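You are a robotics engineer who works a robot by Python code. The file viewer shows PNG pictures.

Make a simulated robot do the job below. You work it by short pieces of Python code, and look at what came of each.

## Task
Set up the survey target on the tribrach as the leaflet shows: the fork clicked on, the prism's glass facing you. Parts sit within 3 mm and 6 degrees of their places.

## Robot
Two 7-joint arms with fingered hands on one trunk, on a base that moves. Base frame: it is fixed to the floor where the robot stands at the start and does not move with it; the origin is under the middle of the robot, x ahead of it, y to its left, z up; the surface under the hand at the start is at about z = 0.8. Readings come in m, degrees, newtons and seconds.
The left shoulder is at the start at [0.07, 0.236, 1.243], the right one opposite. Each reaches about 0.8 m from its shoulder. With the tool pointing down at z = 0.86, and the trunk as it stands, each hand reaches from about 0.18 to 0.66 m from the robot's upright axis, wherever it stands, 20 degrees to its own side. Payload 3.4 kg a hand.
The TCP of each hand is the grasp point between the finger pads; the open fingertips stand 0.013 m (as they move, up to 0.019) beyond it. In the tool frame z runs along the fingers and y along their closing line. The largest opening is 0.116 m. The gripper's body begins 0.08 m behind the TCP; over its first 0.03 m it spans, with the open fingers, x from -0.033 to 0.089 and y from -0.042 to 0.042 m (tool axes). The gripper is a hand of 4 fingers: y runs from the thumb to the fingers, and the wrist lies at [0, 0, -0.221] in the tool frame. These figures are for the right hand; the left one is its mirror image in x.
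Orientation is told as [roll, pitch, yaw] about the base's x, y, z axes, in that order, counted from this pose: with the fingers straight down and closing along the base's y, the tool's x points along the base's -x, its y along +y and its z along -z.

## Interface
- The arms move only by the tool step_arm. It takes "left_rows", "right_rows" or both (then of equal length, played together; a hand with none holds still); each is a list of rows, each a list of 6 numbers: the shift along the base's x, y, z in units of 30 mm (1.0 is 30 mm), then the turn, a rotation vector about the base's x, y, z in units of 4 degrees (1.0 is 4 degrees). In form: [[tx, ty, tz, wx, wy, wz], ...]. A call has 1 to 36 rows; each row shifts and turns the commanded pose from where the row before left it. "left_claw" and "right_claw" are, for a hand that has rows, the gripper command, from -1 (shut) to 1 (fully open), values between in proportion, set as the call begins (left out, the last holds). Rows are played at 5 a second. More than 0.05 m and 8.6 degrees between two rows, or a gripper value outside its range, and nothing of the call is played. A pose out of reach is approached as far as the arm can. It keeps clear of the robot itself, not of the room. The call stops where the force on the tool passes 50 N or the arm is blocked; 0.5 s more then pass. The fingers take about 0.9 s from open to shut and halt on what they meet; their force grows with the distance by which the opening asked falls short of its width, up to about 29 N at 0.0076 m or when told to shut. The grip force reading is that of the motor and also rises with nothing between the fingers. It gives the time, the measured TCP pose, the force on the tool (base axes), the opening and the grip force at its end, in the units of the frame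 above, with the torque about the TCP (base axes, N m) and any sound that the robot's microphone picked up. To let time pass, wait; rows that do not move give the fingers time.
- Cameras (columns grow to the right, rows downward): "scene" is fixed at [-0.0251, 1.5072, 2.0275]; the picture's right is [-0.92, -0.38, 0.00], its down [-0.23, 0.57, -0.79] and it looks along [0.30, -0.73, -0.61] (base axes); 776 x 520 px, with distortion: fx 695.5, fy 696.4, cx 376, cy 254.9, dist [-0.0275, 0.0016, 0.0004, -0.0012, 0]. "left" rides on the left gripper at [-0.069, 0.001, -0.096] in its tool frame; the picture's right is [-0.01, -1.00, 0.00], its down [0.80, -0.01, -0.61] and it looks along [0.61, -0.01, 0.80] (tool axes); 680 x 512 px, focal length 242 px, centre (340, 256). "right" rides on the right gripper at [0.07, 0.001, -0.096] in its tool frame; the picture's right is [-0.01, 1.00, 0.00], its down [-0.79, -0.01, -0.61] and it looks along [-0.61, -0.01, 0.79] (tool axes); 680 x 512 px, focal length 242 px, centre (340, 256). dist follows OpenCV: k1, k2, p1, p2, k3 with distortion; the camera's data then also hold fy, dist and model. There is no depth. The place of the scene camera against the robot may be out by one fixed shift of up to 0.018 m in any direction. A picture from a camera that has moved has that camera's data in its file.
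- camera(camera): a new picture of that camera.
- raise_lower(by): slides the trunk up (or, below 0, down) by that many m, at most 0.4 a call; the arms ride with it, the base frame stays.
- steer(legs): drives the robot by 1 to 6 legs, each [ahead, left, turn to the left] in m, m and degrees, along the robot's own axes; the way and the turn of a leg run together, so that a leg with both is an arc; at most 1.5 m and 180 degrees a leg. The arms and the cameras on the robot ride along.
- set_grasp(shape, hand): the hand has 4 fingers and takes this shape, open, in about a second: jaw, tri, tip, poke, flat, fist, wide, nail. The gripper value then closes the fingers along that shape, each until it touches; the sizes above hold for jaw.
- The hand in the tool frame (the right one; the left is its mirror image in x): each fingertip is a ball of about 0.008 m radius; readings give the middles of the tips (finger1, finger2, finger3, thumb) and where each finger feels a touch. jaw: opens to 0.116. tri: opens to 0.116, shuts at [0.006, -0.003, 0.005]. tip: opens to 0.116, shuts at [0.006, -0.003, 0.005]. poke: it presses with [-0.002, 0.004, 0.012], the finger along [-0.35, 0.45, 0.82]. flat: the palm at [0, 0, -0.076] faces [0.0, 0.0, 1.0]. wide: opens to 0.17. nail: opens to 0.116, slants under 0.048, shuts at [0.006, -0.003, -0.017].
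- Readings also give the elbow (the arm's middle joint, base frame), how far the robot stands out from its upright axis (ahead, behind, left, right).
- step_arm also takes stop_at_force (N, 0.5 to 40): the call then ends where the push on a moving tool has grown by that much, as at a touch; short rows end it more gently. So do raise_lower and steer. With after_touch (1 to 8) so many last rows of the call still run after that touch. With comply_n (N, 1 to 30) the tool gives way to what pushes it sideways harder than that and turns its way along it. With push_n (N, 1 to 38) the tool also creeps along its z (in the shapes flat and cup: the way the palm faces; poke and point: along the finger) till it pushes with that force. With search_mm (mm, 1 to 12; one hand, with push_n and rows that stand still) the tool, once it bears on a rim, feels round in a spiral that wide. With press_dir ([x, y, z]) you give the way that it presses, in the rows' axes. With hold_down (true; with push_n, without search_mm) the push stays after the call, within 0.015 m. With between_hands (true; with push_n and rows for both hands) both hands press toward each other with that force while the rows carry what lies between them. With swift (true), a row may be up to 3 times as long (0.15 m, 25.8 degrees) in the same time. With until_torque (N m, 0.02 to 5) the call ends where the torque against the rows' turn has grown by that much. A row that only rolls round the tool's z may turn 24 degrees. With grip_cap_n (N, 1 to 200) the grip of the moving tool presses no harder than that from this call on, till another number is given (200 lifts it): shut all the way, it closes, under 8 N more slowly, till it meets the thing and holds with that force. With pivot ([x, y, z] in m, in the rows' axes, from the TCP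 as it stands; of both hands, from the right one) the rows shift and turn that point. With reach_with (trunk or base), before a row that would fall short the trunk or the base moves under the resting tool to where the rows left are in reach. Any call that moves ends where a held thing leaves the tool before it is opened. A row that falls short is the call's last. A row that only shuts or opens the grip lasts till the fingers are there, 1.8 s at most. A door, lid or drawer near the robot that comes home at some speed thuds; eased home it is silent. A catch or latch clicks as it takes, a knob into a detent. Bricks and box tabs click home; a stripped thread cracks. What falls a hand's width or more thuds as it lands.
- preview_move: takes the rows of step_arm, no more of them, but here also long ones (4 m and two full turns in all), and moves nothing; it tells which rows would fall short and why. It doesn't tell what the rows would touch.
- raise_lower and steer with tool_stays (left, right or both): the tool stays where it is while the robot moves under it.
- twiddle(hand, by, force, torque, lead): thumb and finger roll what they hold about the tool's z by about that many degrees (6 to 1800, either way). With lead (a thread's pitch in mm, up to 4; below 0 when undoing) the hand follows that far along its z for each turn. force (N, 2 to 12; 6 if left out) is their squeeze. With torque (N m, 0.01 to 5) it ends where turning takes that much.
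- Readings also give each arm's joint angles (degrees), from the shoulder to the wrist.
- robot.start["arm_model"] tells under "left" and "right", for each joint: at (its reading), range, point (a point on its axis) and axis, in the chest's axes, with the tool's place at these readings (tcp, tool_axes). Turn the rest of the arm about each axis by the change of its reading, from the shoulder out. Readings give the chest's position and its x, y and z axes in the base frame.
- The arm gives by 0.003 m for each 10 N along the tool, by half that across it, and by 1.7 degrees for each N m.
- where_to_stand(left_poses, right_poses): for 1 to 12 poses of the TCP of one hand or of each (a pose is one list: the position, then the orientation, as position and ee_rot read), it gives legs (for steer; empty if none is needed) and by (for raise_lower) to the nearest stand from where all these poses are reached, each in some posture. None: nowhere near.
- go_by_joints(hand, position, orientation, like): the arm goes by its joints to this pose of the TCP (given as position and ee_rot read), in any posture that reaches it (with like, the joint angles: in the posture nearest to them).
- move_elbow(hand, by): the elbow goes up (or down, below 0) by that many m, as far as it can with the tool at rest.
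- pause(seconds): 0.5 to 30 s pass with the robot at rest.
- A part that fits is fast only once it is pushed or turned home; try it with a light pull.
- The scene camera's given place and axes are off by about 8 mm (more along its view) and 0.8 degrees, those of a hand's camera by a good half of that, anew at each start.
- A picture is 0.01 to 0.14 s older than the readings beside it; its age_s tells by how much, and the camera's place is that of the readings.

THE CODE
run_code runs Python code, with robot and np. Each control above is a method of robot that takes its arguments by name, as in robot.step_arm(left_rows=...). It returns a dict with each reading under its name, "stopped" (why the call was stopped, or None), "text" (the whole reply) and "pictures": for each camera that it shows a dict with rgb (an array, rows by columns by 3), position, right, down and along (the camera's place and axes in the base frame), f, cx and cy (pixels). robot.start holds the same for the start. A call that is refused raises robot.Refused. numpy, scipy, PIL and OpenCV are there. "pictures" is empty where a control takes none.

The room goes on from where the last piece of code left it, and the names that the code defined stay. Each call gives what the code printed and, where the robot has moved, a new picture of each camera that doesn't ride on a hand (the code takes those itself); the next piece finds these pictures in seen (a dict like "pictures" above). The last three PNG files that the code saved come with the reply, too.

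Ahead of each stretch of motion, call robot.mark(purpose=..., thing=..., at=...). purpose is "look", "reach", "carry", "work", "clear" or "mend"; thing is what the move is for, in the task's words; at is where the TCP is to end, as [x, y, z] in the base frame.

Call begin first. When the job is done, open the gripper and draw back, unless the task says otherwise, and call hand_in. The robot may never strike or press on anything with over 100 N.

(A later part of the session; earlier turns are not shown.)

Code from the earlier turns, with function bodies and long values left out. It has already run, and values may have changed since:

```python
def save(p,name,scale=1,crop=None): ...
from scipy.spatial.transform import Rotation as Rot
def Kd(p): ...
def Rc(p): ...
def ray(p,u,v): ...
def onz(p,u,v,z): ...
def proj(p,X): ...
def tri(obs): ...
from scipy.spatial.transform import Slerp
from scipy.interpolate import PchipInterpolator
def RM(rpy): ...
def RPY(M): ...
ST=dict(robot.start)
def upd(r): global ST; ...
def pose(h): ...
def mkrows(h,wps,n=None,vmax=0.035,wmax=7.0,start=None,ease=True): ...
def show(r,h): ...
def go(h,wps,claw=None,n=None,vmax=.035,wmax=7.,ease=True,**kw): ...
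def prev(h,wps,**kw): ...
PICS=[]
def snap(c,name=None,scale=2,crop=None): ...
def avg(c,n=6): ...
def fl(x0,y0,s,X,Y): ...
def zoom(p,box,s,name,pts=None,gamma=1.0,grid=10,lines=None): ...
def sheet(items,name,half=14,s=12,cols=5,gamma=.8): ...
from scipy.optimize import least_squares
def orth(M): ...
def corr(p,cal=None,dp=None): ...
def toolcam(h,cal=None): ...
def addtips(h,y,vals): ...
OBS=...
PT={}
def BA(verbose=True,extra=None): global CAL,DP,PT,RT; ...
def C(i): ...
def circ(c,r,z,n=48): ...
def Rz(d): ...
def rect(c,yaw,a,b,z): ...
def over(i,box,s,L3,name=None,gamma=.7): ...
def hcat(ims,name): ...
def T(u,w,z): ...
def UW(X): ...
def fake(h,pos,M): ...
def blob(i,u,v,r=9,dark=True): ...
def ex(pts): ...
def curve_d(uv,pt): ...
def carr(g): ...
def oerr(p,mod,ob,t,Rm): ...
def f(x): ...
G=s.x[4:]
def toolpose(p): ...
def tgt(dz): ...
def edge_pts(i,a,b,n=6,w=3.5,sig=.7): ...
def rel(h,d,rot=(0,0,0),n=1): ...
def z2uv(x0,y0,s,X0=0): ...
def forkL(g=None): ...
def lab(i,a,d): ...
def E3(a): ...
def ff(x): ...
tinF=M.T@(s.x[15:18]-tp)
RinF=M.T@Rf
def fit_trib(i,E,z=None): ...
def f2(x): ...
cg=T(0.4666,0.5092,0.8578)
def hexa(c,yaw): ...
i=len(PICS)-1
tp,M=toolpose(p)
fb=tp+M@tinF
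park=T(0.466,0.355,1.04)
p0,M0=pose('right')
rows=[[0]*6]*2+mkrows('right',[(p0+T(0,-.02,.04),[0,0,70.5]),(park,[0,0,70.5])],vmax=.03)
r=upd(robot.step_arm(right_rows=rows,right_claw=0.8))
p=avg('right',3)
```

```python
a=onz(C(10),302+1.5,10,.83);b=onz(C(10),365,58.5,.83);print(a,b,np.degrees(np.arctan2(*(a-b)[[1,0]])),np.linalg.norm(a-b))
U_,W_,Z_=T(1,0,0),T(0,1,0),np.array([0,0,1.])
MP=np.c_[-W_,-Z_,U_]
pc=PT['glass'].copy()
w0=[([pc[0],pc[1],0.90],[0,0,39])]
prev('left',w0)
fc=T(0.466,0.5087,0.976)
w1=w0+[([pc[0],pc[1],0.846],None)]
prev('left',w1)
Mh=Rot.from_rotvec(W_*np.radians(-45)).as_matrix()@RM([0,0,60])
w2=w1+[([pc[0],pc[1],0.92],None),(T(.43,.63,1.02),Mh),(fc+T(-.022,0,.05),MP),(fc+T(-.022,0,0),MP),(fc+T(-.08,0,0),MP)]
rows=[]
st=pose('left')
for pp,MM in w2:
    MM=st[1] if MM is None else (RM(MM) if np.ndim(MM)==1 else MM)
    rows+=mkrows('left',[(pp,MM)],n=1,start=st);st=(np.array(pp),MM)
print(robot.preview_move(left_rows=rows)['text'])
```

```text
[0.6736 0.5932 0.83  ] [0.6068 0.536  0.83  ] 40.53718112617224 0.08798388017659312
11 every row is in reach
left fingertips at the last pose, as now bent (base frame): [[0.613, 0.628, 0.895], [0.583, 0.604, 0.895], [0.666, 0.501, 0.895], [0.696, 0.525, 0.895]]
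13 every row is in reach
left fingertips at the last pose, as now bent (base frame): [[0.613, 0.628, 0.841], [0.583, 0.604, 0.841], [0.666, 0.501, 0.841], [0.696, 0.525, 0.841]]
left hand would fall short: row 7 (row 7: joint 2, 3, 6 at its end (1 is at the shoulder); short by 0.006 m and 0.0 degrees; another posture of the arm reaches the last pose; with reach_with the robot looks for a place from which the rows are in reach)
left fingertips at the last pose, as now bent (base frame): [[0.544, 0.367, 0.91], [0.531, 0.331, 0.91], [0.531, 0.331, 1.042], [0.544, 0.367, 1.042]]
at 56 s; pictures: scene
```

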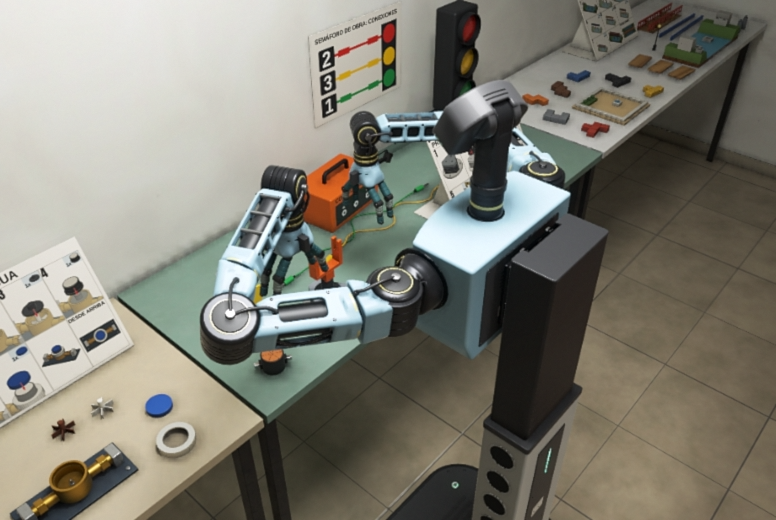

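```python
AM=robot.start['arm_model']
def FK(h,q,chest=None):
    m=AM[h];Rm=np.eye(3);t=np.zeros(3);pts=[]
    for k in range(7):
        a=np.array(m['axis'][k]);a/=np.linalg.norm(a);pk=np.array(m['point'][k])
        pts.append(Rm@pk+t)
        Rk=Rot.from_rotvec(a*np.radians(q[k]-m['at'][k])).as_matrix()
        t=Rm@(pk-Rk@pk)+t;Rm=Rm@Rk
    cp=np.array(ST['chest position']) if chest is None else chest;CA=np.array(ST['chest axes']).T
    return cp+CA@(Rm@np.array(m['tcp'])+t),CA@Rm@orth(np.array(m['tool_axes']).T),[cp+CA@x for x in pts]
for h in ('left','right'):
    pp,MM,pts=FK(h,ST[h+'_joint angles']);print(pp,ST[h+'_position'],RPY(MM),pts[3],ST[h+'_elbow'])
def IK(h,pos,M,q0,fix=None,chest=None):
    lo,hi=np.array(AM[h]['range']).T
    def f(q):
        pp,MM,pts=FK(h,q,chest)
        e=np.r_[(pp-pos)*1000,np.degrees(Rot.from_matrix(MM@M.T).as_rotvec())*3,(q-q0)*.002]
        if fix is not None: e=np.r_[e,(q[fix[0]]-fix[1])*.5]
        return e
    s=least_squares(f,np.clip(q0,lo+.1,hi-.1),bounds=(lo,hi));return s.x,np.linalg.norm(s.fun[:6])
print(UW(ST['chest position']))
for du in (-.022,-.08):
  q=np.array([60,40,-100,100,-100,60,40.])
  for j1 in range(90,-41,-15):
    best=None
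    for q0 in (q,np.array([j1,20,-80,90,-160,70,40.]),np.array([j1,20,-80,90,160,70,80.]),np.array([j1,20,-80,90,0,-70,-100.])):
        x,e=IK('left',fc+T(du,0,0),MP,q0,(0,j1))
        if best is None or e<best[1]-.05: best=(x,e)
    q=best[0];print(du,np.round(q),round(best[1],1),UW(FK('left',q)[2][3]))
```

```text
[0.5331 0.5951 1.1335] [0.5362, 0.5957, 1.1327] [ -0.0687  -0.0943 -19.3757] [0.4832 0.8832 1.2671] [0.4862, 0.8846, 1.2661]
[0.5548 0.1785 1.0398] [0.5579, 0.178, 1.0378] [ 0.2156  0.1328 70.6661] [0.2878 0.0348 1.2399] [0.289, 0.0331, 1.2402]
[-0.0361  0.5178  1.2411]
-0.022 [  90.  -12. -143.  102.   10. -109.  -34.] 0.0 [0.2937 0.6793 1.2183]
-0.022 [  75.    3. -129.  102.  -15. -108.  -55.] 0.0 [0.2902 0.7473 1.1531]
-0.022 [  60.   12. -114.  102.  -33. -102.  -70.] 0.0 [0.2603 0.7867 1.0949]
-0.022 [ 45.  17. -99. 102. -47. -93. -80.] 0.0 [0.2177 0.805  1.0472]
-0.022 [ 30.  17. -84. 102. -59. -82. -88.] 0.0 [0.1673 0.8065 1.0091]
-0.022 [ 15.  14. -69. 102. -70. -70. -94.] 0.0 [0.1101 0.7919 0.9811]
-0.022 [  0.   6. -55. 102. -82. -55. -99.] 0.0 [0.0466 0.7573 0.9669]
-0.022 [-15.  -8. -40. 102. -99. -37. -98.] 0.0 [-0.018   0.6957  0.9768]
-0.022 [ -26.  -23.  -30.  102. -125.  -21.  -86.] 0.3 [-0.054   0.6334  1.0086]
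-0.08 [  94.  -23. -147.  109. -156.  115.  157.] 4.0 [0.2768 0.6324 1.2364]
-0.08 [  66.    6. -125.  109.  154.  115.  116.] 1.9 [0.2732 0.761  1.1134]
-0.08 [  60.    9. -120.  108.  147.  113.  110.] 0.0 [0.2599 0.7739 1.092 ]
-0.08 [  45.   16. -107.  108.  131.  103.   99.] 0.0 [0.2155 0.8014 1.0441]
-0.08 [ 30.  18. -93. 108. 119.  92.  91.] 0.0 [0.163  0.8118 1.0079]
-0.08 [ 15.  17. -79. 108. 109.  80.  86.] 0.0 [0.1048 0.8075 0.9823]
-0.08 [  0.  13. -66. 108.  98.  67.  83.] 0.0 [0.0417 0.7875 0.9687]
-0.08 [-15.   4. -52. 108.  85.  51.  82.] 0.0 [-0.0242  0.748   0.9718]
-0.08 [-30. -11. -40. 108.  64.  33.  90.] 0.0 [-0.0835  0.684   1.0007]
at 56 s; pictures: none, as the robot has not moved
```

```python
robot.mark(purpose='reach',thing='prism',at=[float(pc[0]),float(pc[1]),0.846])
r=go('left',[([pc[0]-.008,pc[1]+.002,0.97],[0,0,28]),([pc[0],pc[1],0.90],[0,0,40.5])],claw=0.45,vmax=.034)
p=avg('left',3);save(p,'a.png',2);print(r['left_fingertips'])
zoom(p,(250,100,440,270),7,'b.png',gamma=.7)
```

```text
t 59.7 stopped None
  position [0.6391, 0.5656, 0.9008]
  ee_rot [0.3, 0.2, 40.5]
  wrist_force [-0.4, 0.3, -0.1]
  torque [0.01, -0.02, -0.02]
  opening 0.0849
  gripper_force 0.0
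  joint angles [72.6, 54.1, -90.3, 103.9, -103.4, 78.7, 21.1]
  elbow [0.5088, 0.838, 1.1889]
  * left joints allow a turn about the tool's z of [190.0, -150.0]
pic 27 left
[[-0.0183, 0.0497, 0.0048], [0.0195, 0.0502, 0.0045], [0.0189, -0.0499, 0.0051], [-0.0195, -0.0492, 0.0051]]
at 60 s; pictures: scene, a.png, b.png
```

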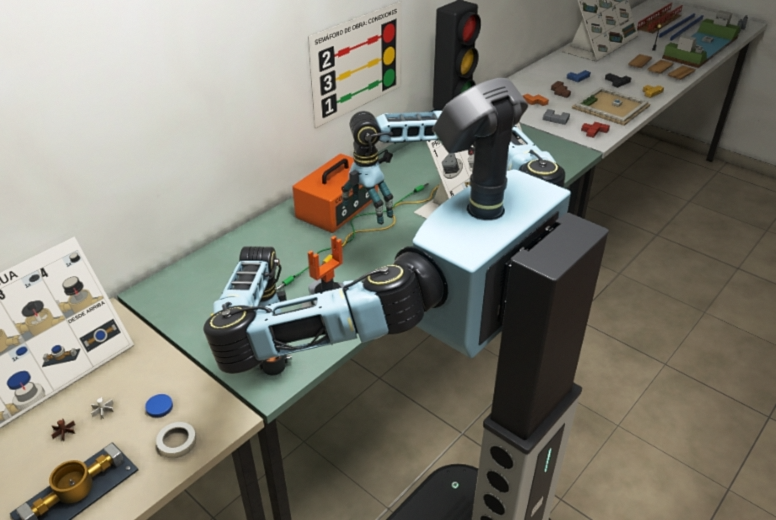

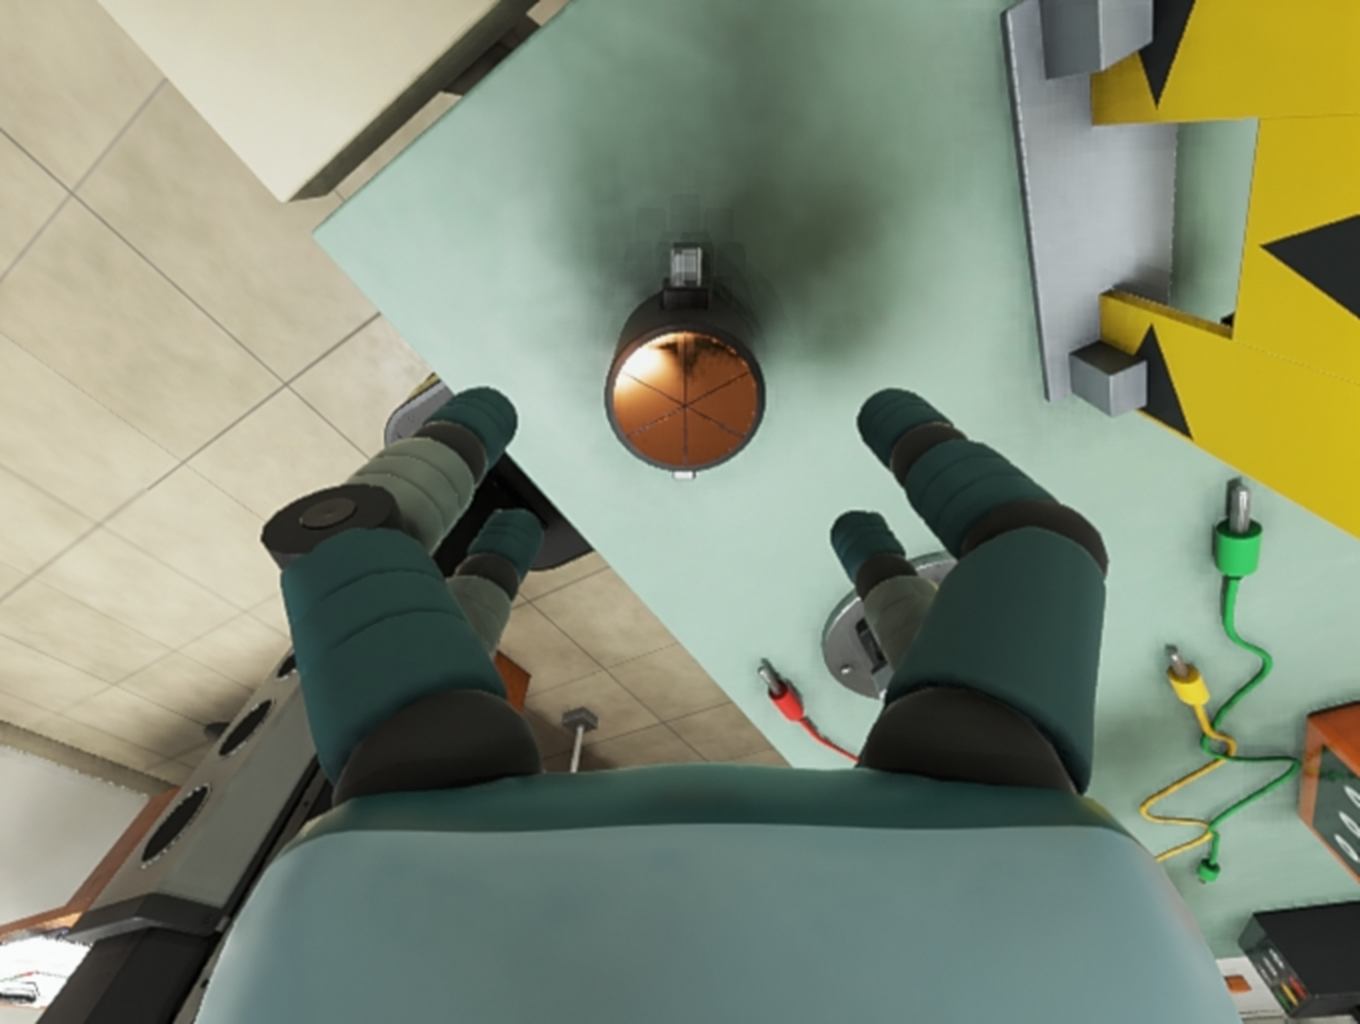

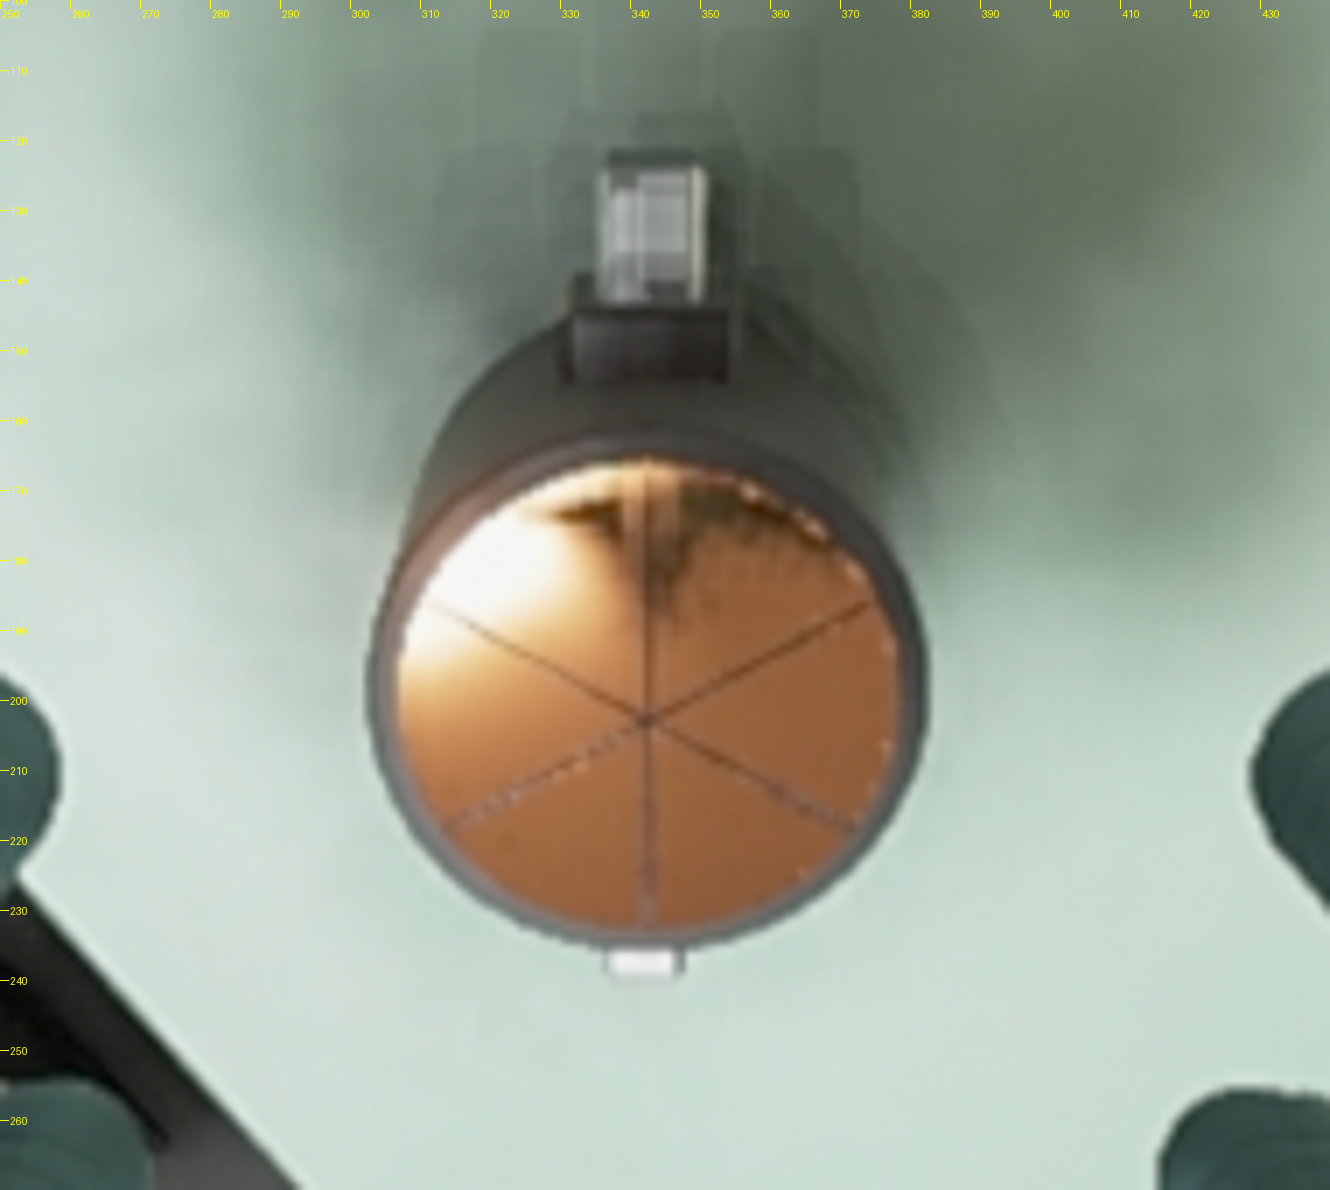

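```python
sheet([('bolt',27,423,335.5),('bolt',26,377.7,245.3),('bolt',17,342.8,90),('bolt',21,400.3,157.5),('stand',27,523.5,200),('tc',27,156.5,117),('tc',10,268,119),('glass',26,366.5,347.5),('notch',27,616,169),('notch',27,630,59.5),('tri',27,631,123),('notch',9,559,320.3),('notch',9,596,320),('tri',9,580.5,322),('tri',12,617,267)],'a.png')
```

```text
at 60 s; pictures: a.png
```

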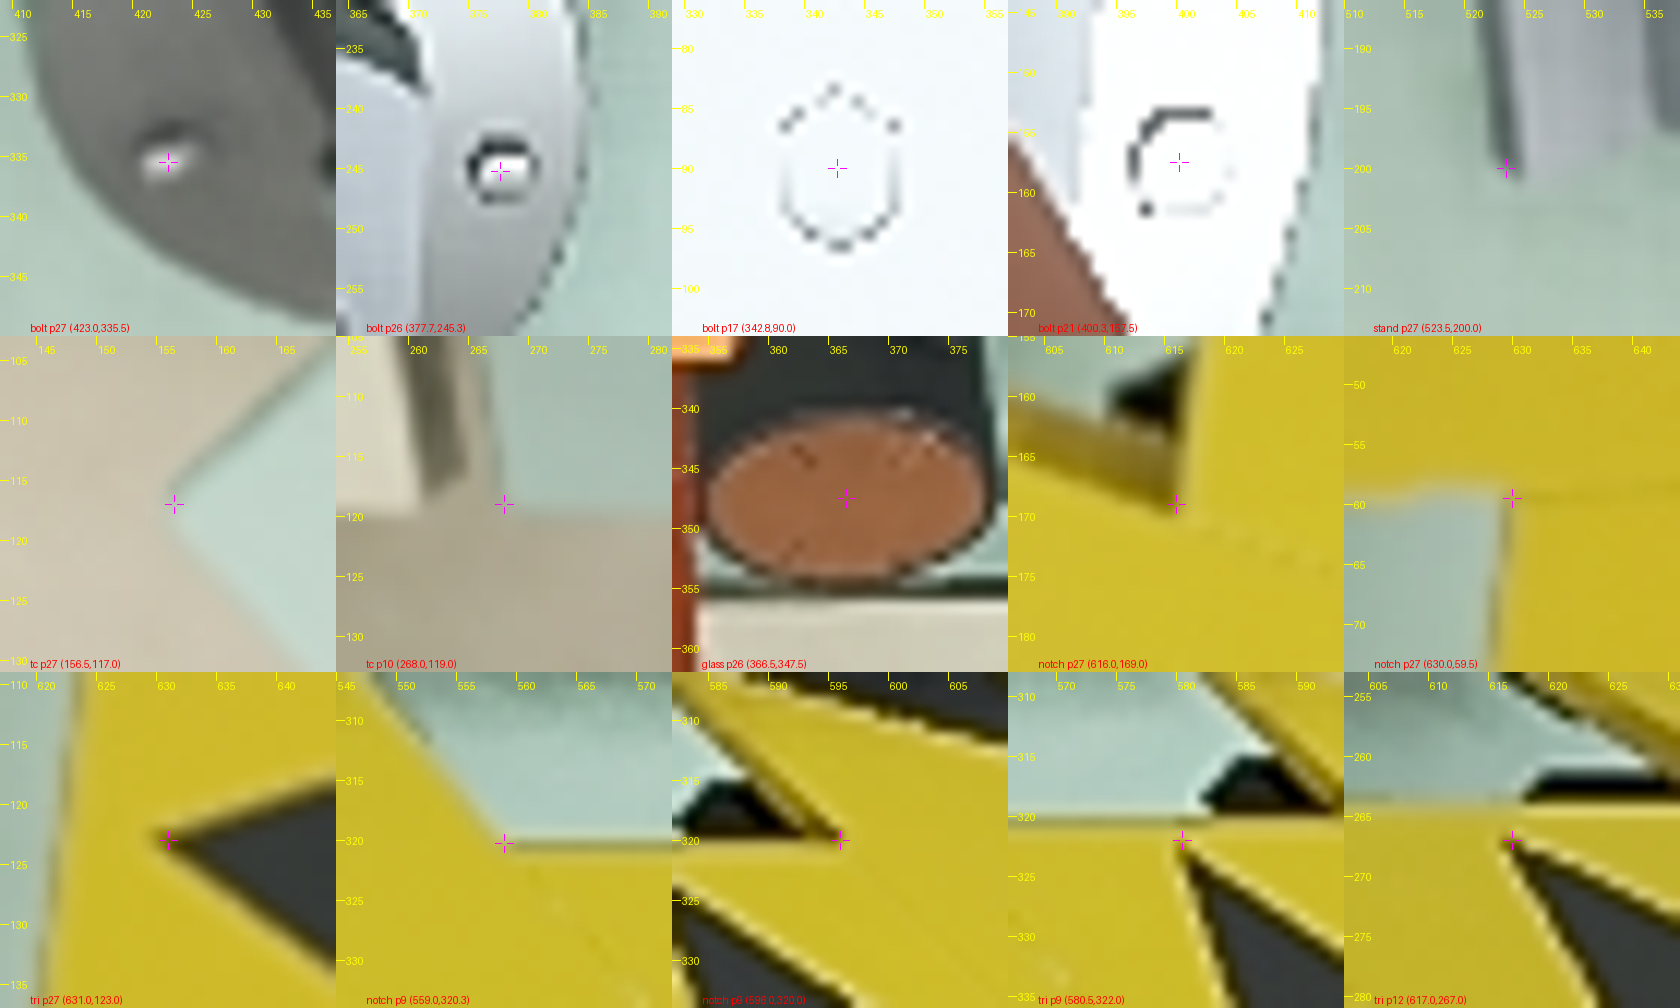

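```python
OBS['bolt']+=[(27,423.1,335.3),(26,377.9,245.3),(17,343.0,90.2),(21,400.5,157.8)]
OBS['stand']+=[(27,524.9,200.8)]
OBS['tc']=[(27,155.4,117.6),(10,268.2,119.9),(0,267.2,418)]
OBS['glass']+=[(26,366.3,347.8),(27,342.4,203.0),(17,680.5,104.6)][:2]
OBS['nR']=[(27,616.0,170.0),(9,558.3,320.2)]
OBS['nL']=[(27,630.0,59.3),(9,596.6,320.1)]
OBS['tri']=[(27,629.2,122.6),(9,580.1,321.4),(12,615.6,266.2)]
addtips('left',.050,[((240.5,193.4),(259,210.5)),((446.5,194.4),(428.3,211)),((256,254.2),(271.8,267)),((428,255.4),(415.3,267))])
BA(extra=ex)
a27=z2uv(250,100,7);a17=z2uv(575,40,7);a9=z2uv(595,185,10);a10=z2uv(290,0,10,850)
PN=['R','Rg','hf','hb','tw','th','L']
def prismM(g,n=120):
    return dict(fr=circ((0,0),g['R'],g['hf'],n),gl=circ((0,0),g['Rg'],g['hf']+.0005,n),bk=circ((0,0),g['R'],-g['hb'],n))
def perr(p,g,curves,pts,t,Rm):
    m=prismM(g);e=[]
    for k,v in curves.items():
        uv=proj(p,m[k]@Rm.T+t);e+=[curve_d(uv,np.array(q)) for q in v]
    for sx,uv in pts.items(): e+=list(proj(p,Rm@np.array(eval(sx,dict(g)))+t)[0]-uv)
    return e
def mp(a,d): return {k:([a(*q) for q in v] if isinstance(v,list) else a(*v)) for k,v in d.items()}
PO={27:(mp(a27,dict(fr=[(367,700),(931,700),(600,947),(647,431)],gl=[(398,695),(900,695),(647,458),(647,930)],bk=[(450,408),(560,320)])),mp(a27,{'0,0,hf+.0005':(647,721),'L,tw,th':(598,168),'L,-tw,th':(707,168),'-L,tw,th':(605,980),'-L,-tw,th':(684,980),'L,tw,-th':(606,149),'L,-tw,-th':(703,149)})),
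17:(mp(a17,dict(fr=[(403,610),(525,735),(555,333)],gl=[(447,605),(550,700)],bk=[(70,540),(150,345)])),mp(a17,{'-L,-tw,th':(263,213),'-L,tw,th':(372,115),'-L,-tw,-th':(188,205)})),
9:(mp(a9,dict(fr=[(430,580),(540,660)],bk=[(118,395),(190,255)])),mp(a9,{'0,0,hf+.0005':(720,482),'-L,-tw,th':(320,262),'-L,tw,th':(410,203),'-L,-tw,-th':(246,226),'-L,tw,-th':(320,166)})),
10:(mp(a10,dict(fr=[(1069,300),(1539,300),(1305,636)])),mp(a10,{'0,0,hf+.0005':(1302,332),'L,tw,th':(966,138),'L,-tw,th':(996,60),'-L,tw,th':(1587,617),'-L,-tw,th':(1618,553)}))}
def fp(x):
    g=dict(zip(PN,x[4:11]));e=[]
    for k,(i,(cu,pt)) in enumerate(PO.items()): e+=perr(C(i),g,cu,pt,x[:3]+x[11+3*k:14+3*k],Rz(x[3]))
    return np.r_[np.array(e)/.5,x[11:]/.0006]
s=least_squares(fp,np.r_[.64,.565,.825,40.5,.028,.025,.025,.025,.005,.005,.045,np.zeros(12)],x_scale=[.001]*3+[1]+[.001]*19,loss='soft_l1')
PG=dict(zip(PN,s.x[4:11]));PP=s.x[:4];print(PP,{k:round(float(v)*1000,1) for k,v in PG.items()},s.x[11:],np.round(s.fun/2,1))
```

```text
tips mm [-0.2  0.2 -0.2  0.4  0.4  0.6  0.4  0.1 -0.2  0.1 -0.1 -0.4 -0.1 -0.2
  0.2 -0.3 -0.5 -0.3 -0.2 -0.3  0.  -0.2  0.2 -0.5 -0.4  0.2 -0.3  0.6
  0.7  0.3  0.3 -0.2] 0.007824335405009793
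tl [ 0.5175 -0.1583  1.0672] [(2, 0.2, -0.2), (4, -0.3, 0.5), (0, 0.2, 0.1)]
bl [ 0.3754 -0.1077  0.8069] [(4, -0.0, -0.3), (1, -0.0, -0.1), (9, 0.1, 0.3), (8, -0.1, -0.1)]
br [ 0.2351 -0.504   0.8069] [(4, -0.1, 0.3), (5, -0.0, -0.1)]
plug [ 0.2803 -0.2734  0.8063] [(4, -0.0, -0.0), (1, 0.0, -0.0)]
dot [ 0.2274 -0.6452  0.8225] [(4, -0.0, -0.0), (5, -0.1, 0.1), (6, 0.0, -0.1)]
sp [ 0.2469 -0.6628  0.8784] [(4, 0.3, -0.2), (5, 0.1, -0.1), (6, -0.1, 0.1)]
fk1 [ 0.522  -0.041   0.9005] [(2, -0.2, 0.3), (4, 0.3, -0.3), (9, -0.2, 0.1)]
fk2 [ 0.5041 -0.0452  0.9005] [(2, 0.5, -0.0), (4, -0.5, 0.0), (9, -0.0, -0.1)]
hb [0.6338 0.3159 0.8576] [(12, 0.1, -0.1), (8, -0.1, -0.1), (2, -0.2, -0.1), (0, -0.1, -0.1)]
hs [0.5898 0.3076 0.8576] [(12, -0.0, 0.1), (8, 0.2, 0.1), (2, -0.1, -0.1), (0, -0.0, -0.2)]
h3 [0.6047 0.3499 0.8576] [(12, 0.0, -0.1), (8, -0.1, 0.2), (0, -0.0, -0.2)]
bolt [0.5533 0.3446 0.8105] [(12, -0.1, -0.1), (9, -0.0, -0.4), (10, 0.2, 0.2), (27, 0.1, 0.1), (26, -0.0, -0.0), (17, 0.5, 0.4), (21, 0.1, -0.1)]
plT [0.7491 0.4189 0.9105] [(9, -0.1, 0.0), (12, 0.0, -0.0), (0, -0.0, -0.0)]
glass [0.64   0.5659 0.8486] [(9, 0.1, -0.4), (10, -0.2, -0.1), (0, -0.1, 0.6), (26, 0.1, 0.2), (27, 0.3, 0.2)]
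stand [0.7317 0.4316 0.8038] [(12, 0.1, 0.1), (9, -0.1, -0.0), (27, -0.1, 0.0)]
tc [0.5826 0.7002 0.7979] [(27, 0.0, -0.1), (10, -0.0, 0.1), (0, 0.1, -0.1)]
nR [0.7648 0.4626 0.8599] [(27, 0.0, 0.0), (9, 0.0, -0.1)]
nL [0.7836 0.5177 0.8605] [(27, 0.0, 0.0), (9, 0.0, -0.1)]
tri [0.7739 0.4907 0.8646] [(27, -0.1, -0.0), (9, 0.0, 0.8), (12, -0.1, -0.2)]
scene [ -4.2757   4.7252 -18.8425] [ 0.0821  0.186  -0.2537]
left [-2.0844  0.9932 -7.1787] [ 0.1756 -0.1394 -0.277 ]
right [-2.6417 -2.4019 -2.9751] [ 0.2543 -0.012   0.0473]
cost 24.892846092093645
[ 0.6401  0.5658  0.8222 40.6723] {'R': 27.8, 'Rg': 24.6, 'hf': 25.9, 'hb': 18.5, 'tw': 4.6, 'th': 5.1, 'L': 44.9} [ 0.0001  0.0003  0.      0.0002 -0.0001 -0.      0.0001  0.      0.0001
 -0.0005 -0.0002 -0.0001] [-0.  -0.1 -0.4 -0.5  0.1 -0.   1.  -0.2  0.3  0.3  0.3 -0.3  0.8 -0.1
 -0.6 -0.   0.2 -0.2 -0.6 -0.2 -0.1 -0.1 -0.5 -0.   0.3  0.3 -0.2 -0.1
 -0.4 -0.  -1.   1.4  0.  -0.1 -0.3 -0.   1.1 -0.2 -0.2 -0.   0.9 -0.
 -0.2  0.1 -0.  -0.4 -0.1 -0.2 -0.2  0.6 -0.1 -0.   0.2  0.3  0.1  0.1
 -0.3  0.5 -0.  -1.  -0.4  0.9  0.5 -0.5  0.1  0.3  0.   0.2 -0.1 -0.
  0.   0.   0.1 -0.4 -0.2 -0.1]
at 60 s; pictures: none, as the robot has not moved
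```

```python
tp,M=toolpose(PICS[27]);p0,M0=pose('left');print(tp,p0)
gp=np.array([PP[0],PP[1],PP[2]+.0222])
start=((tp+p0)/2,M0)
rows=mkrows('left',[(gp,[0,0,PP[3]])],vmax=.018,start=start)
r=upd(robot.step_arm(left_rows=rows));show(r,'left')
p=avg('left',2);i=len(PICS)-1
def prismL(g):
    m=prismM(g,60);L=list(m.values());tw,th,Le=g['tw'],g['th'],g['L']
    for sx in (-1,1):
        for x in (.033,Le): L.append(np.array([[sx*x,a*tw,b*th] for a,b in [(1,1),(1,-1),(-1,-1),(-1,1),(1,1)]]))
        for a,b in [(1,1),(1,-1),(-1,-1),(-1,1)]: L.append(np.array([[sx*x,a*tw,b*th] for x in (.033,Le)]))
    return L
im1=over(i,(230,120,460,310),4,[l@Rz(PP[3]).T+PP[:3] for l in prismL(PG)])
print(toolpose(p)[0]-gp,np.array(r['left_position'])-gp)
im1.save('a.png')
```

```text
[0.64   0.5662 0.9007] [0.6391 0.5656 0.9008]
t 61.1 stopped None
  position [0.6396, 0.5649, 0.8437]
  ee_rot [-0.1, 0.0, 40.5]
  wrist_force [0.6, 0.1, -0.1]
  torque [0.04, 0.03, 0.01]
  opening 0.0849
  gripper_force 0.1
  joint angles [70.0, 51.4, -95.6, 99.3, -106.7, 71.2, 21.1]
  elbow [0.513, 0.8253, 1.1718]
  * left joints allow a turn about the tool's z of [190.0, -150.0]
pic 28 left
[ 0.0002 -0.0013 -0.0005] [-0.0005 -0.0009 -0.0007]
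at 61 s; pictures: scene, a.png
```

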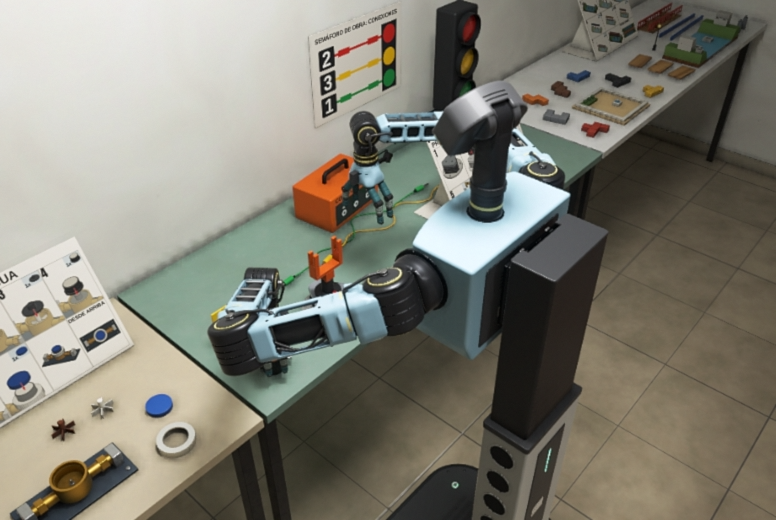

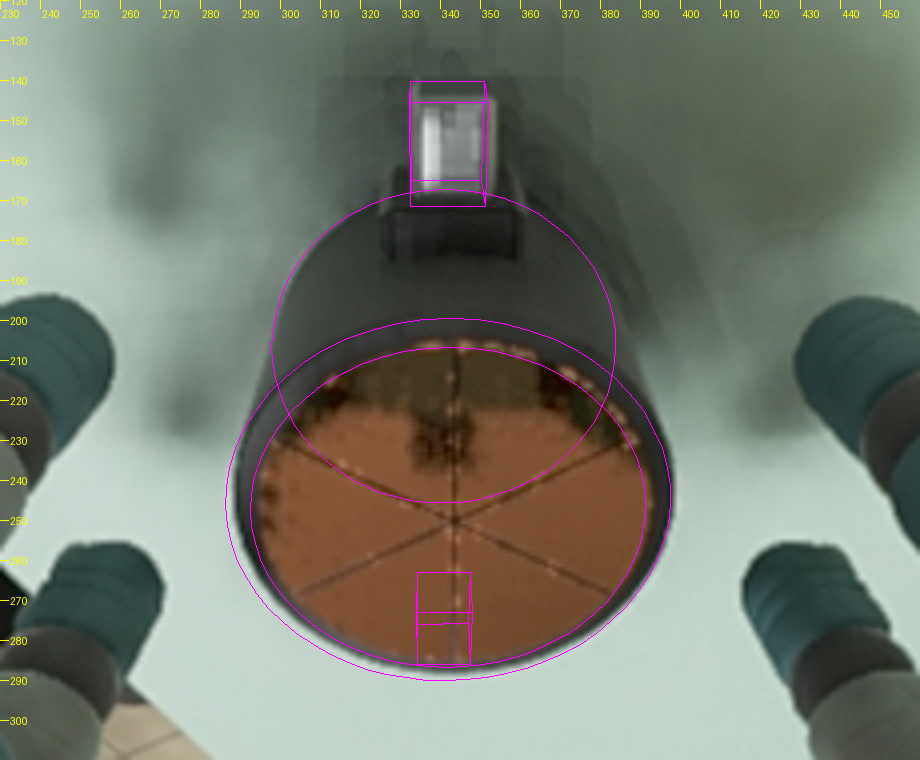

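```python
r=upd(robot.step_arm(left_rows=[[0]*6]*3,left_claw=-1,grip_cap_n=20)); show(r,'left'); print(r['left_fingertips'])
p=avg('left',2); zoom(p,(210,120,480,330),5,'a.png',gamma=.7)
```

```text
t 63.9 stopped None
  position [0.6396, 0.5651, 0.8436]
  ee_rot [-0.1, 0.0, 40.5]
  wrist_force [-0.7, 0.3, -0.1]
  torque [0.05, 0.0, -0.03]
  opening 0.0382
  gripper_force 13.8
  joint angles [70.0, 51.4, -95.6, 99.3, -106.7, 71.2, 21.2]
  elbow [0.513, 0.8253, 1.1718]
  * left_mean force [0.16, -0.03, 0.02]
  * left_touch [[-0.0157, 0.0229, 0.0038], [0.0158, 0.0228, 0.0054], [0.0147, -0.0222, 0.0049], [-0.0164, -0.0221, 0.0046]]
  * right_mean force [-0.11, 0.1, -0.15]
  * left joints allow a turn about the tool's z of [190.0, -150.0]
[[-0.0189, 0.0277, 0.0038], [0.0189, 0.0271, 0.0054], [0.0183, -0.0262, 0.005], [-0.0189, -0.0273, 0.0045]]
pic 29 left
at 64 s; pictures: scene, a.png
```

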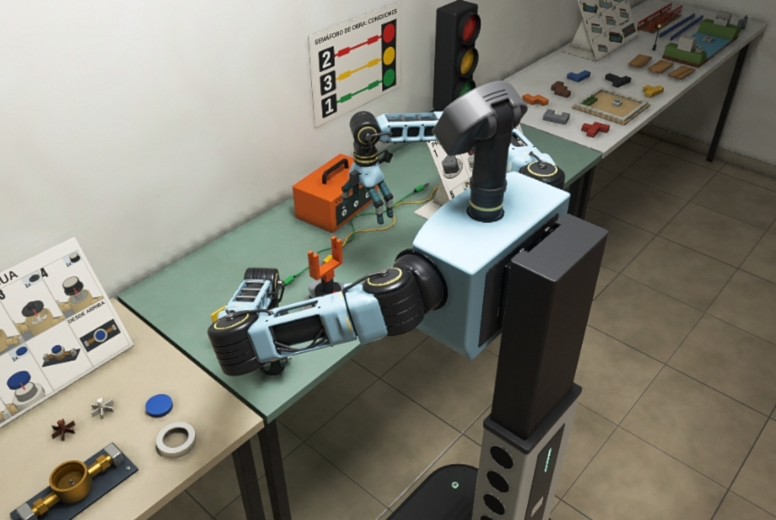

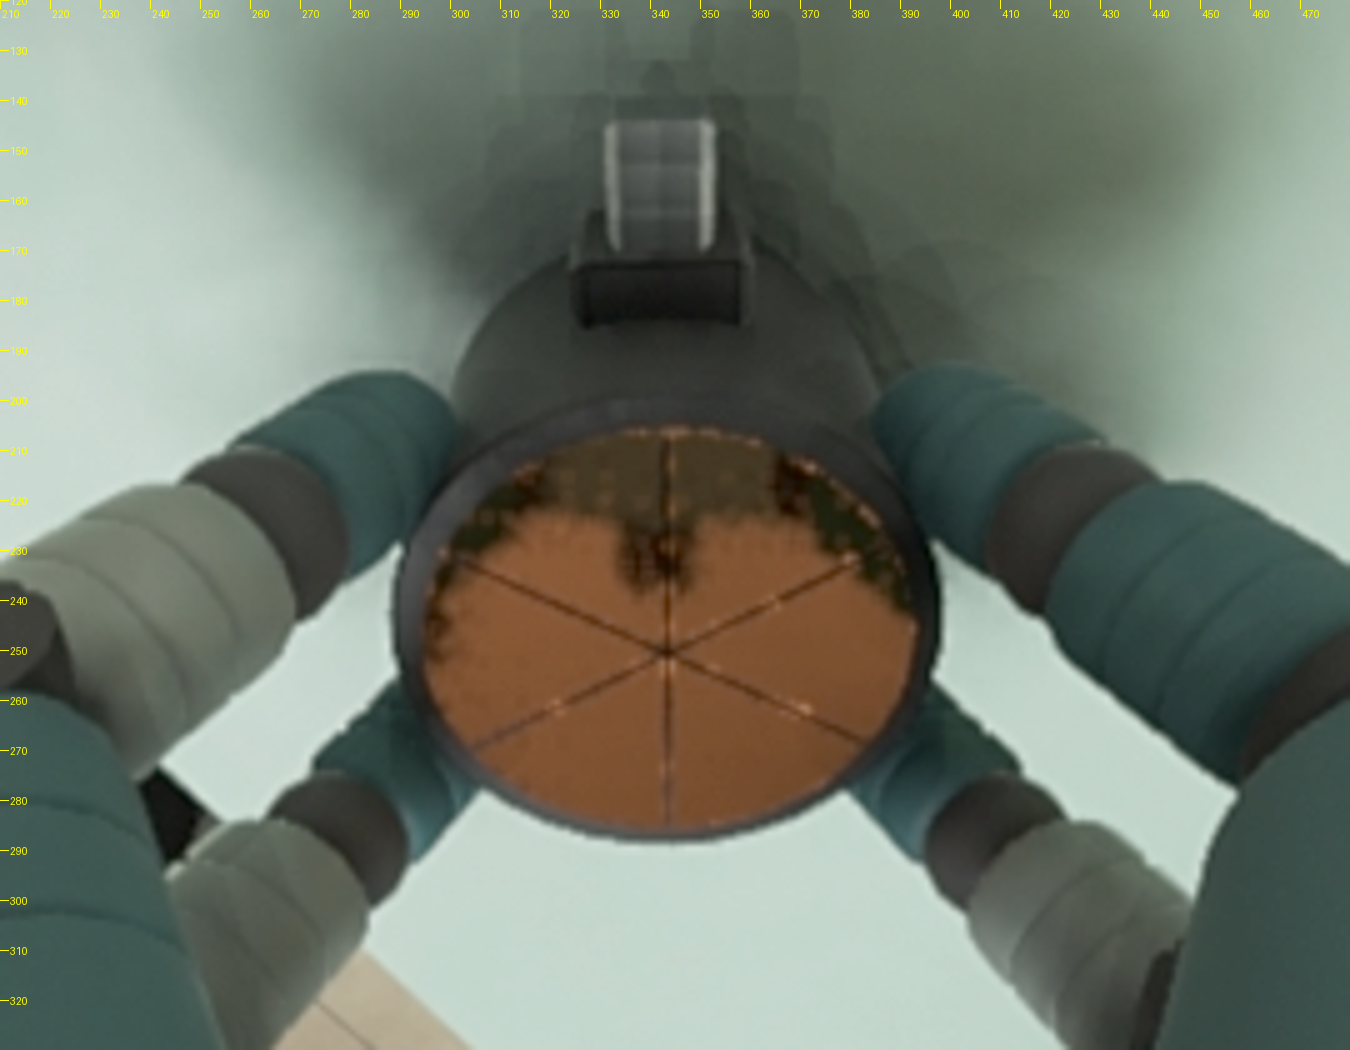

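```python
p0,M0=pose('left')
sl=Slerp([0,1],Rot.from_matrix([M0,MP]))
ab=fc+T(-.0215,0,0)
w=[(p0+[0,0,.05],M0),(T(.43,.70,.99),sl(.42).as_matrix()),(T(.44,.59,1.055),sl(.88).as_matrix()),(ab+[0,0,.065],MP)]
prev('left',w,vmax=.03,wmax=6)
prev('left',w+[(ab,MP),(ab+T(-.035,0,0),MP)],vmax=.03,wmax=6)
```

```text
22 left hand would fall short: row 15 (row 15: joint 3, 5 at its end (1 is at the shoulder); short by 0.006 m and 3.0 degrees; another posture of the arm reaches the last pose; with reach_with the robot looks for a place from which the rows are in reach)
left fingertips at the last pose, as now bent (base frame): [[0.599, 0.347, 1.013], [0.588, 0.311, 1.014], [0.588, 0.311, 1.067], [0.599, 0.347, 1.068]]
26 left hand would fall short: row 15 (row 15: joint 3, 5 at its end (1 is at the shoulder); short by 0.006 m and 3.0 degrees; another posture of the arm reaches the last pose; with reach_with the robot looks for a place from which the rows are in reach)
left fingertips at the last pose, as now bent (base frame): [[0.567, 0.359, 0.948], [0.555, 0.323, 0.949], [0.555, 0.323, 1.002], [0.566, 0.359, 1.003]]
at 64 s; pictures: scene
```

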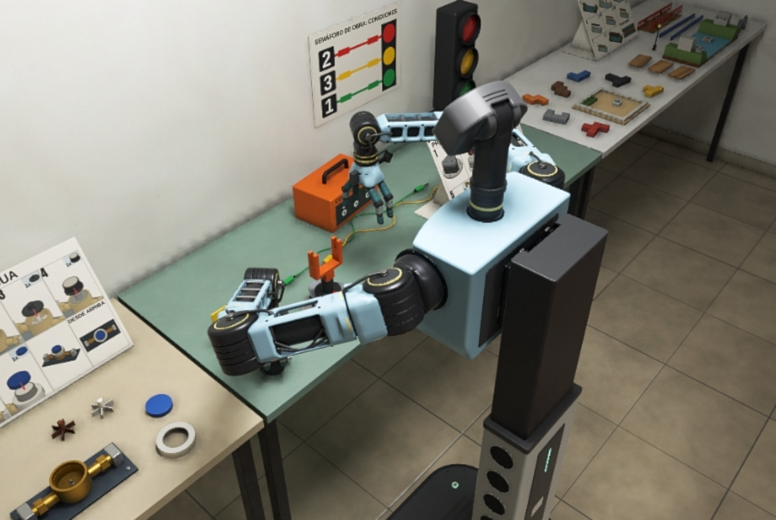

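```python
qn=np.array(ST['left_joint angles'])
ql,e=IK('left',p0+[0,0,.10],M0,qn);print(ql,e)
for j1 in (45,55,65):
    qg,e=IK('left',ab+T(0,0,.065),MP,np.array([j1,17,-99,102,-47,-93,-80.]),(0,j1));print('goal',np.round(qg),e)
    for t in np.linspace(0,1,9):
        pp,MM,pts=FK('left',ql+(qg-ql)*t);print('  ',np.round(UW(pp),3),np.round(UW(MM[:,2]),2),np.round(UW(pts[3]),2))
```

```text
[ 79.0187  55.6668 -90.1396 106.6371 -98.6482  82.8638  21.4128] 1.910383196314807e-05
goal [ 45.  18. -91. 112. -45. -93. -92.] 3.6857513687805715e-05
   [0.414 0.746 0.944] [ 0. -0. -1.] [0.2  0.96 1.21]
   [0.414 0.627 0.934] [ 0.05 -0.39 -0.92] [0.22 0.95 1.19]
   [0.408 0.523 0.957] [ 0.09 -0.71 -0.7 ] [0.23 0.93 1.17]
   [0.405 0.447 1.003] [ 0.18 -0.9  -0.4 ] [0.23 0.91 1.15]
   [0.415 0.407 1.052] [ 0.33 -0.94 -0.09] [0.24 0.9  1.13]
   [0.434 0.402 1.088] [ 0.54 -0.83  0.14] [0.24 0.88 1.11]
   [0.454 0.424 1.098] [ 0.76 -0.61  0.23] [0.23 0.86 1.09]
   [0.461 0.463 1.079] [ 0.93 -0.31  0.17] [0.23 0.83 1.07]
   [0.445 0.509 1.041] [ 1.  0. -0.] [0.22 0.81 1.05]
goal [ 55.  18. -99. 112. -38. -99. -86.] 2.8707793884329496e-05
   [0.414 0.746 0.944] [ 0. -0. -1.] [0.2  0.96 1.21]
   [0.415 0.625 0.936] [ 0.05 -0.39 -0.92] [0.22 0.95 1.19]
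   [0.409 0.52  0.963] [ 0.1  -0.71 -0.69] [0.23 0.93 1.18]
   [0.409 0.445 1.009] [ 0.18 -0.9  -0.39] [0.24 0.91 1.16]
   [0.42  0.407 1.057] [ 0.34 -0.94 -0.09] [0.25 0.89 1.15]
   [0.44  0.402 1.089] [ 0.55 -0.82  0.12] [0.25 0.87 1.13]
   [0.459 0.423 1.095] [ 0.77 -0.6   0.2 ] [0.25 0.85 1.11]
   [0.464 0.462 1.076] [ 0.94 -0.32  0.14] [0.25 0.83 1.1 ]
   [0.445 0.509 1.041] [ 1.  0. -0.] [0.25 0.81 1.08]
goal [  65.   15. -108.  112.  -29. -104.  -78.] 3.1340416110989186e-05
   [0.414 0.746 0.944] [ 0. -0. -1.] [0.2  0.96 1.21]
   [0.415 0.621 0.94 ] [ 0.05 -0.4  -0.91] [0.22 0.95 1.2 ]
   [0.409 0.515 0.969] [ 0.09 -0.72 -0.69] [0.23 0.93 1.19]
   [0.409 0.44  1.016] [ 0.18 -0.91 -0.38] [0.25 0.91 1.17]
   [0.422 0.402 1.062] [ 0.34 -0.93 -0.1 ] [0.26 0.89 1.16]
   [0.443 0.398 1.089] [ 0.56 -0.82  0.09] [0.26 0.87 1.15]
   [0.462 0.419 1.091] [ 0.78 -0.6   0.15] [0.27 0.85 1.14]
   [0.466 0.459 1.07 ] [ 0.94 -0.32  0.1 ] [0.27 0.82 1.13]
   [0.445 0.509 1.041] [ 1.  0. -0.] [0.27 0.8  1.12]
at 64 s; pictures: none, as the robot has not moved
```

```python
def FKf(h,Q):
    m=AM[h];n=len(Q);Rm=np.tile(np.eye(3),(n,1,1));t=np.zeros((n,3));el=None
    for k in range(7):
        a=np.array(m['axis'][k]);a/=np.linalg.norm(a);pk=np.array(m['point'][k])
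        if k==3: el=Rm@pk+t
        Rk=Rot.from_rotvec(np.outer(np.radians(Q[:,k]-m['at'][k]),a)).as_matrix()
        t=np.einsum('nij,nj->ni',Rm,pk-Rk@pk)+t;Rm=Rm@Rk
    cp=np.array(ST['chest position']);CA=np.array(ST['chest axes']).T
    return cp+(Rm@np.array(m['tcp'])+t)@CA.T,CA@Rm@orth(np.array(m['tool_axes']).T),cp+el@CA.T
def optpath(h,q0,q1,Pd,wp=600,ws=3):
    n=len(Pd)-1;lo,hi=np.array(AM[h]['range']).T
    def f(x):
        Q=np.vstack([q0,x.reshape(-1,7),q1]);P,Mx,el=FKf(h,Q)
        dR=np.degrees((Rot.from_matrix(Mx[1:])*Rot.from_matrix(Mx[:-1]).inv()).as_rotvec())
        return np.r_[(np.diff(Q,axis=0)*[1.5,1.5,1.5,1,1,1,.8]).ravel(),ws*np.diff(Q,2,axis=0).ravel(),wp*(P-Pd).ravel(),dR.ravel()]
    x0=np.linspace(q0,q1,n+1)[1:-1].ravel()
    s=least_squares(f,x0,bounds=(np.tile(lo+6,n-1),np.tile(hi-6,n-1)),max_nfev=60)
    return np.vstack([q0,s.x.reshape(-1,7),q1])
def rows_from(P,Mx):
    Rr=Rot.from_matrix(Mx)
    return [list(map(float,np.r_[(P[i+1]-P[i])/.03,np.degrees((Rr[i+1]*Rr[i].inv()).as_rotvec())/4])) for i in range(len(P)-1)]
pl=p0+[0,0,.05];ql,e=IK('left',pl,M0,qn)
pe=ab+T(0,0,.065)
n=27
Pd=PchipInterpolator([0,.3,.6,.85,1],[pl,T(.42,.70,.985),T(.43,.63,1.045),T(.44,.555,1.058),pe])(np.linspace(0,1,n+1))
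CAND={}
for j1 in (45,60):
    qg,e=IK('left',pe,MP,np.array([j1,17,-99,102,-47,-93,-80.]),(0,j1))
    Q=optpath('left',ql,qg,Pd);P,Mx,el=FKf('left',Q)
    for k in range(0,n+1,3): print(np.round(Q[k]),np.round(UW(P[k]),3),np.round(UW(Mx[k][:,2]),2),np.round(UW(el[k]),2))
    rows=rel('left',[0,0,.01])+rel('left',[0,0,.04],n=2)+rows_from(P,Mx)
    A=np.array(rows);print(np.linalg.norm(A[:,:3],axis=1).max()*.03,np.linalg.norm(A[:,3:],axis=1).max()*4)
    print(robot.preview_move(left_rows=rows)['text']);CAND[j1]=(rows,Q)
```

```text
[  74.   54.  -93.  103. -103.   77.   21.] [0.414 0.746 0.894] [ 0. -0. -1.] [0.21 0.96 1.19]
[ 75.  66. -90. 112. -95.  61.  10.] [0.417 0.731 0.931] [ 0.14 -0.29 -0.95] [0.16 0.99 1.2 ]
[ 72.  76. -89. 118. -87.  43.  -1.] [0.419 0.714 0.964] [ 0.3  -0.52 -0.8 ] [0.12 1.01 1.21]
[ 68.  82. -90. 123. -80.  23. -14.] [0.421 0.693 0.993] [ 0.45 -0.66 -0.6 ] [0.09 1.02 1.22]
[ 63.  83. -91. 128. -73.   2. -27.] [0.425 0.669 1.019] [ 0.6  -0.71 -0.37] [0.09 1.02 1.21]
[ 58.  78. -93. 131. -66. -19. -40.] [0.429 0.641 1.04 ] [ 0.72 -0.68 -0.15] [0.1  1.01 1.19]
[ 53.  67. -94. 131. -60. -40. -55.] [0.433 0.611 1.05 ] [ 0.83 -0.56  0.  ] [0.13 1.   1.16]
[ 49.  53. -94. 129. -55. -59. -68.] [0.438 0.577 1.056] [ 0.91 -0.41  0.08] [0.17 0.95 1.12]
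[ 47.  36. -93. 123. -51. -77. -81.] [0.442 0.543 1.056] [ 0.97 -0.22  0.09] [0.2  0.89 1.08]
[ 45.  18. -91. 112. -45. -93. -92.] [0.445 0.509 1.041] [ 1.  0. -0.] [0.22 0.81 1.05]
0.02 6.550009640025726
every row is in reach
left fingertips at the last pose, as now bent (base frame): [[0.599, 0.347, 1.013], [0.588, 0.311, 1.014], [0.587, 0.311, 1.067], [0.599, 0.347, 1.068]]
[  74.   54.  -93.  103. -103.   77.   21.] [0.414 0.746 0.894] [ 0. -0. -1.] [0.21 0.96 1.19]
[ 76.  66. -92. 112. -94.  60.  10.] [0.417 0.731 0.931] [ 0.14 -0.3  -0.95] [0.16 0.99 1.21]
[ 76.  76. -93. 118. -86.  42.  -1.] [0.419 0.714 0.964] [ 0.3  -0.53 -0.8 ] [0.12 1.01 1.22]
[ 73.  82. -96. 123. -78.  21. -13.] [0.421 0.693 0.993] [ 0.46 -0.67 -0.59] [0.09 1.02 1.22]
[ 70.  83. -99. 128. -70.  -0. -26.] [0.425 0.669 1.019] [ 0.61 -0.71 -0.35] [0.09 1.02 1.21]
[  66.   77. -102.  131.  -63.  -22.  -39.] [0.429 0.641 1.04 ] [ 0.74 -0.66 -0.15] [0.11 1.01 1.2 ]
[  63.   66. -104.  132.  -55.  -44.  -52.] [0.433 0.611 1.05 ] [ 0.84 -0.54 -0.02] [0.15 0.99 1.17]
[  61.   51. -105.  130.  -49.  -65.  -64.] [0.438 0.577 1.056] [ 0.92 -0.39  0.04] [0.2  0.95 1.14]
[  61.   34. -105.  124.  -42.  -85.  -74.] [0.442 0.542 1.056] [ 0.98 -0.21  0.05] [0.24 0.89 1.12]
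[  60.   17. -104.  112.  -34. -102.  -82.] [0.445 0.509 1.041] [ 1.  0. -0.] [0.26 0.81 1.1 ]
0.02 6.551416732371822
every row is in reach
left fingertips at the last pose, as now bent (base frame): [[0.599, 0.347, 1.013], [0.588, 0.311, 1.014], [0.588, 0.311, 1.067], [0.599, 0.347, 1.068]]
at 64 s; pictures: scene
```

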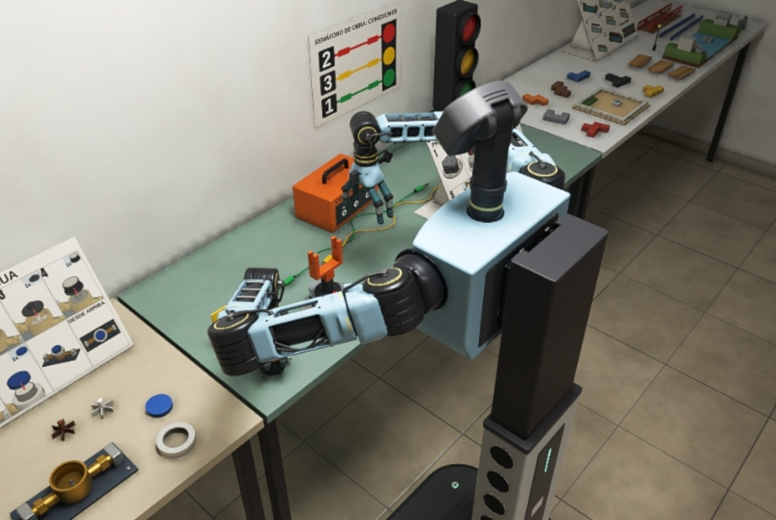

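```python
rows=[list(x) for x in CAND[45][0]]
for k in (-1,-2,-3): rows[k][2]+=.003/.03
t=robot.preview_move(left_rows=rows+rel('left',[0,0,-.074],n=3)+rel('left',T(-.035,0,0),n=2))['text'];print(t)
if 'every row' in t:
    robot.mark(purpose='carry',thing='prism',at=[float(x) for x in pe+[0,0,.009]])
    r=upd(robot.step_arm(left_rows=rows));show(r,'left');print(UW(r['left_position']))
    p=avg('left',3);save(p,'a.png',2)
    p=avg('right',3);zoom(p,(240,250,460,430),6,'b.png')
```

```text
every row is in reach
left fingertips at the last pose, as now bent (base frame): [[0.566, 0.359, 0.948], [0.555, 0.323, 0.949], [0.554, 0.323, 1.002], [0.566, 0.359, 1.003]]
t 70.5 stopped None
  position [0.5893, 0.3299, 1.0504]
  ee_rot [-90.1, 0.2, 70.5]
  wrist_force [-0.5, -0.3, -1.6]
  torque [0.01, 0.05, 0.0]
  opening 0.0382
  gripper_force 19.6
  joint angles [48.3, 18.1, -93.2, 113.3, -43.2, -95.8, -91.1]
  elbow [0.4884, 0.6905, 1.0613]
  * left_touch [[-0.0173, 0.0248, 0.004], [0.0159, 0.0236, 0.0041], [0.0153, -0.0219, 0.0039], [-0.0169, -0.0217, 0.0046]]
  * left joints allow a turn about the tool's z of [150.0, -290.0]
[0.4454 0.5077 1.0504]
pic 30 left
pic 31 right
at 71 s; pictures: scene, a.png, b.png
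```

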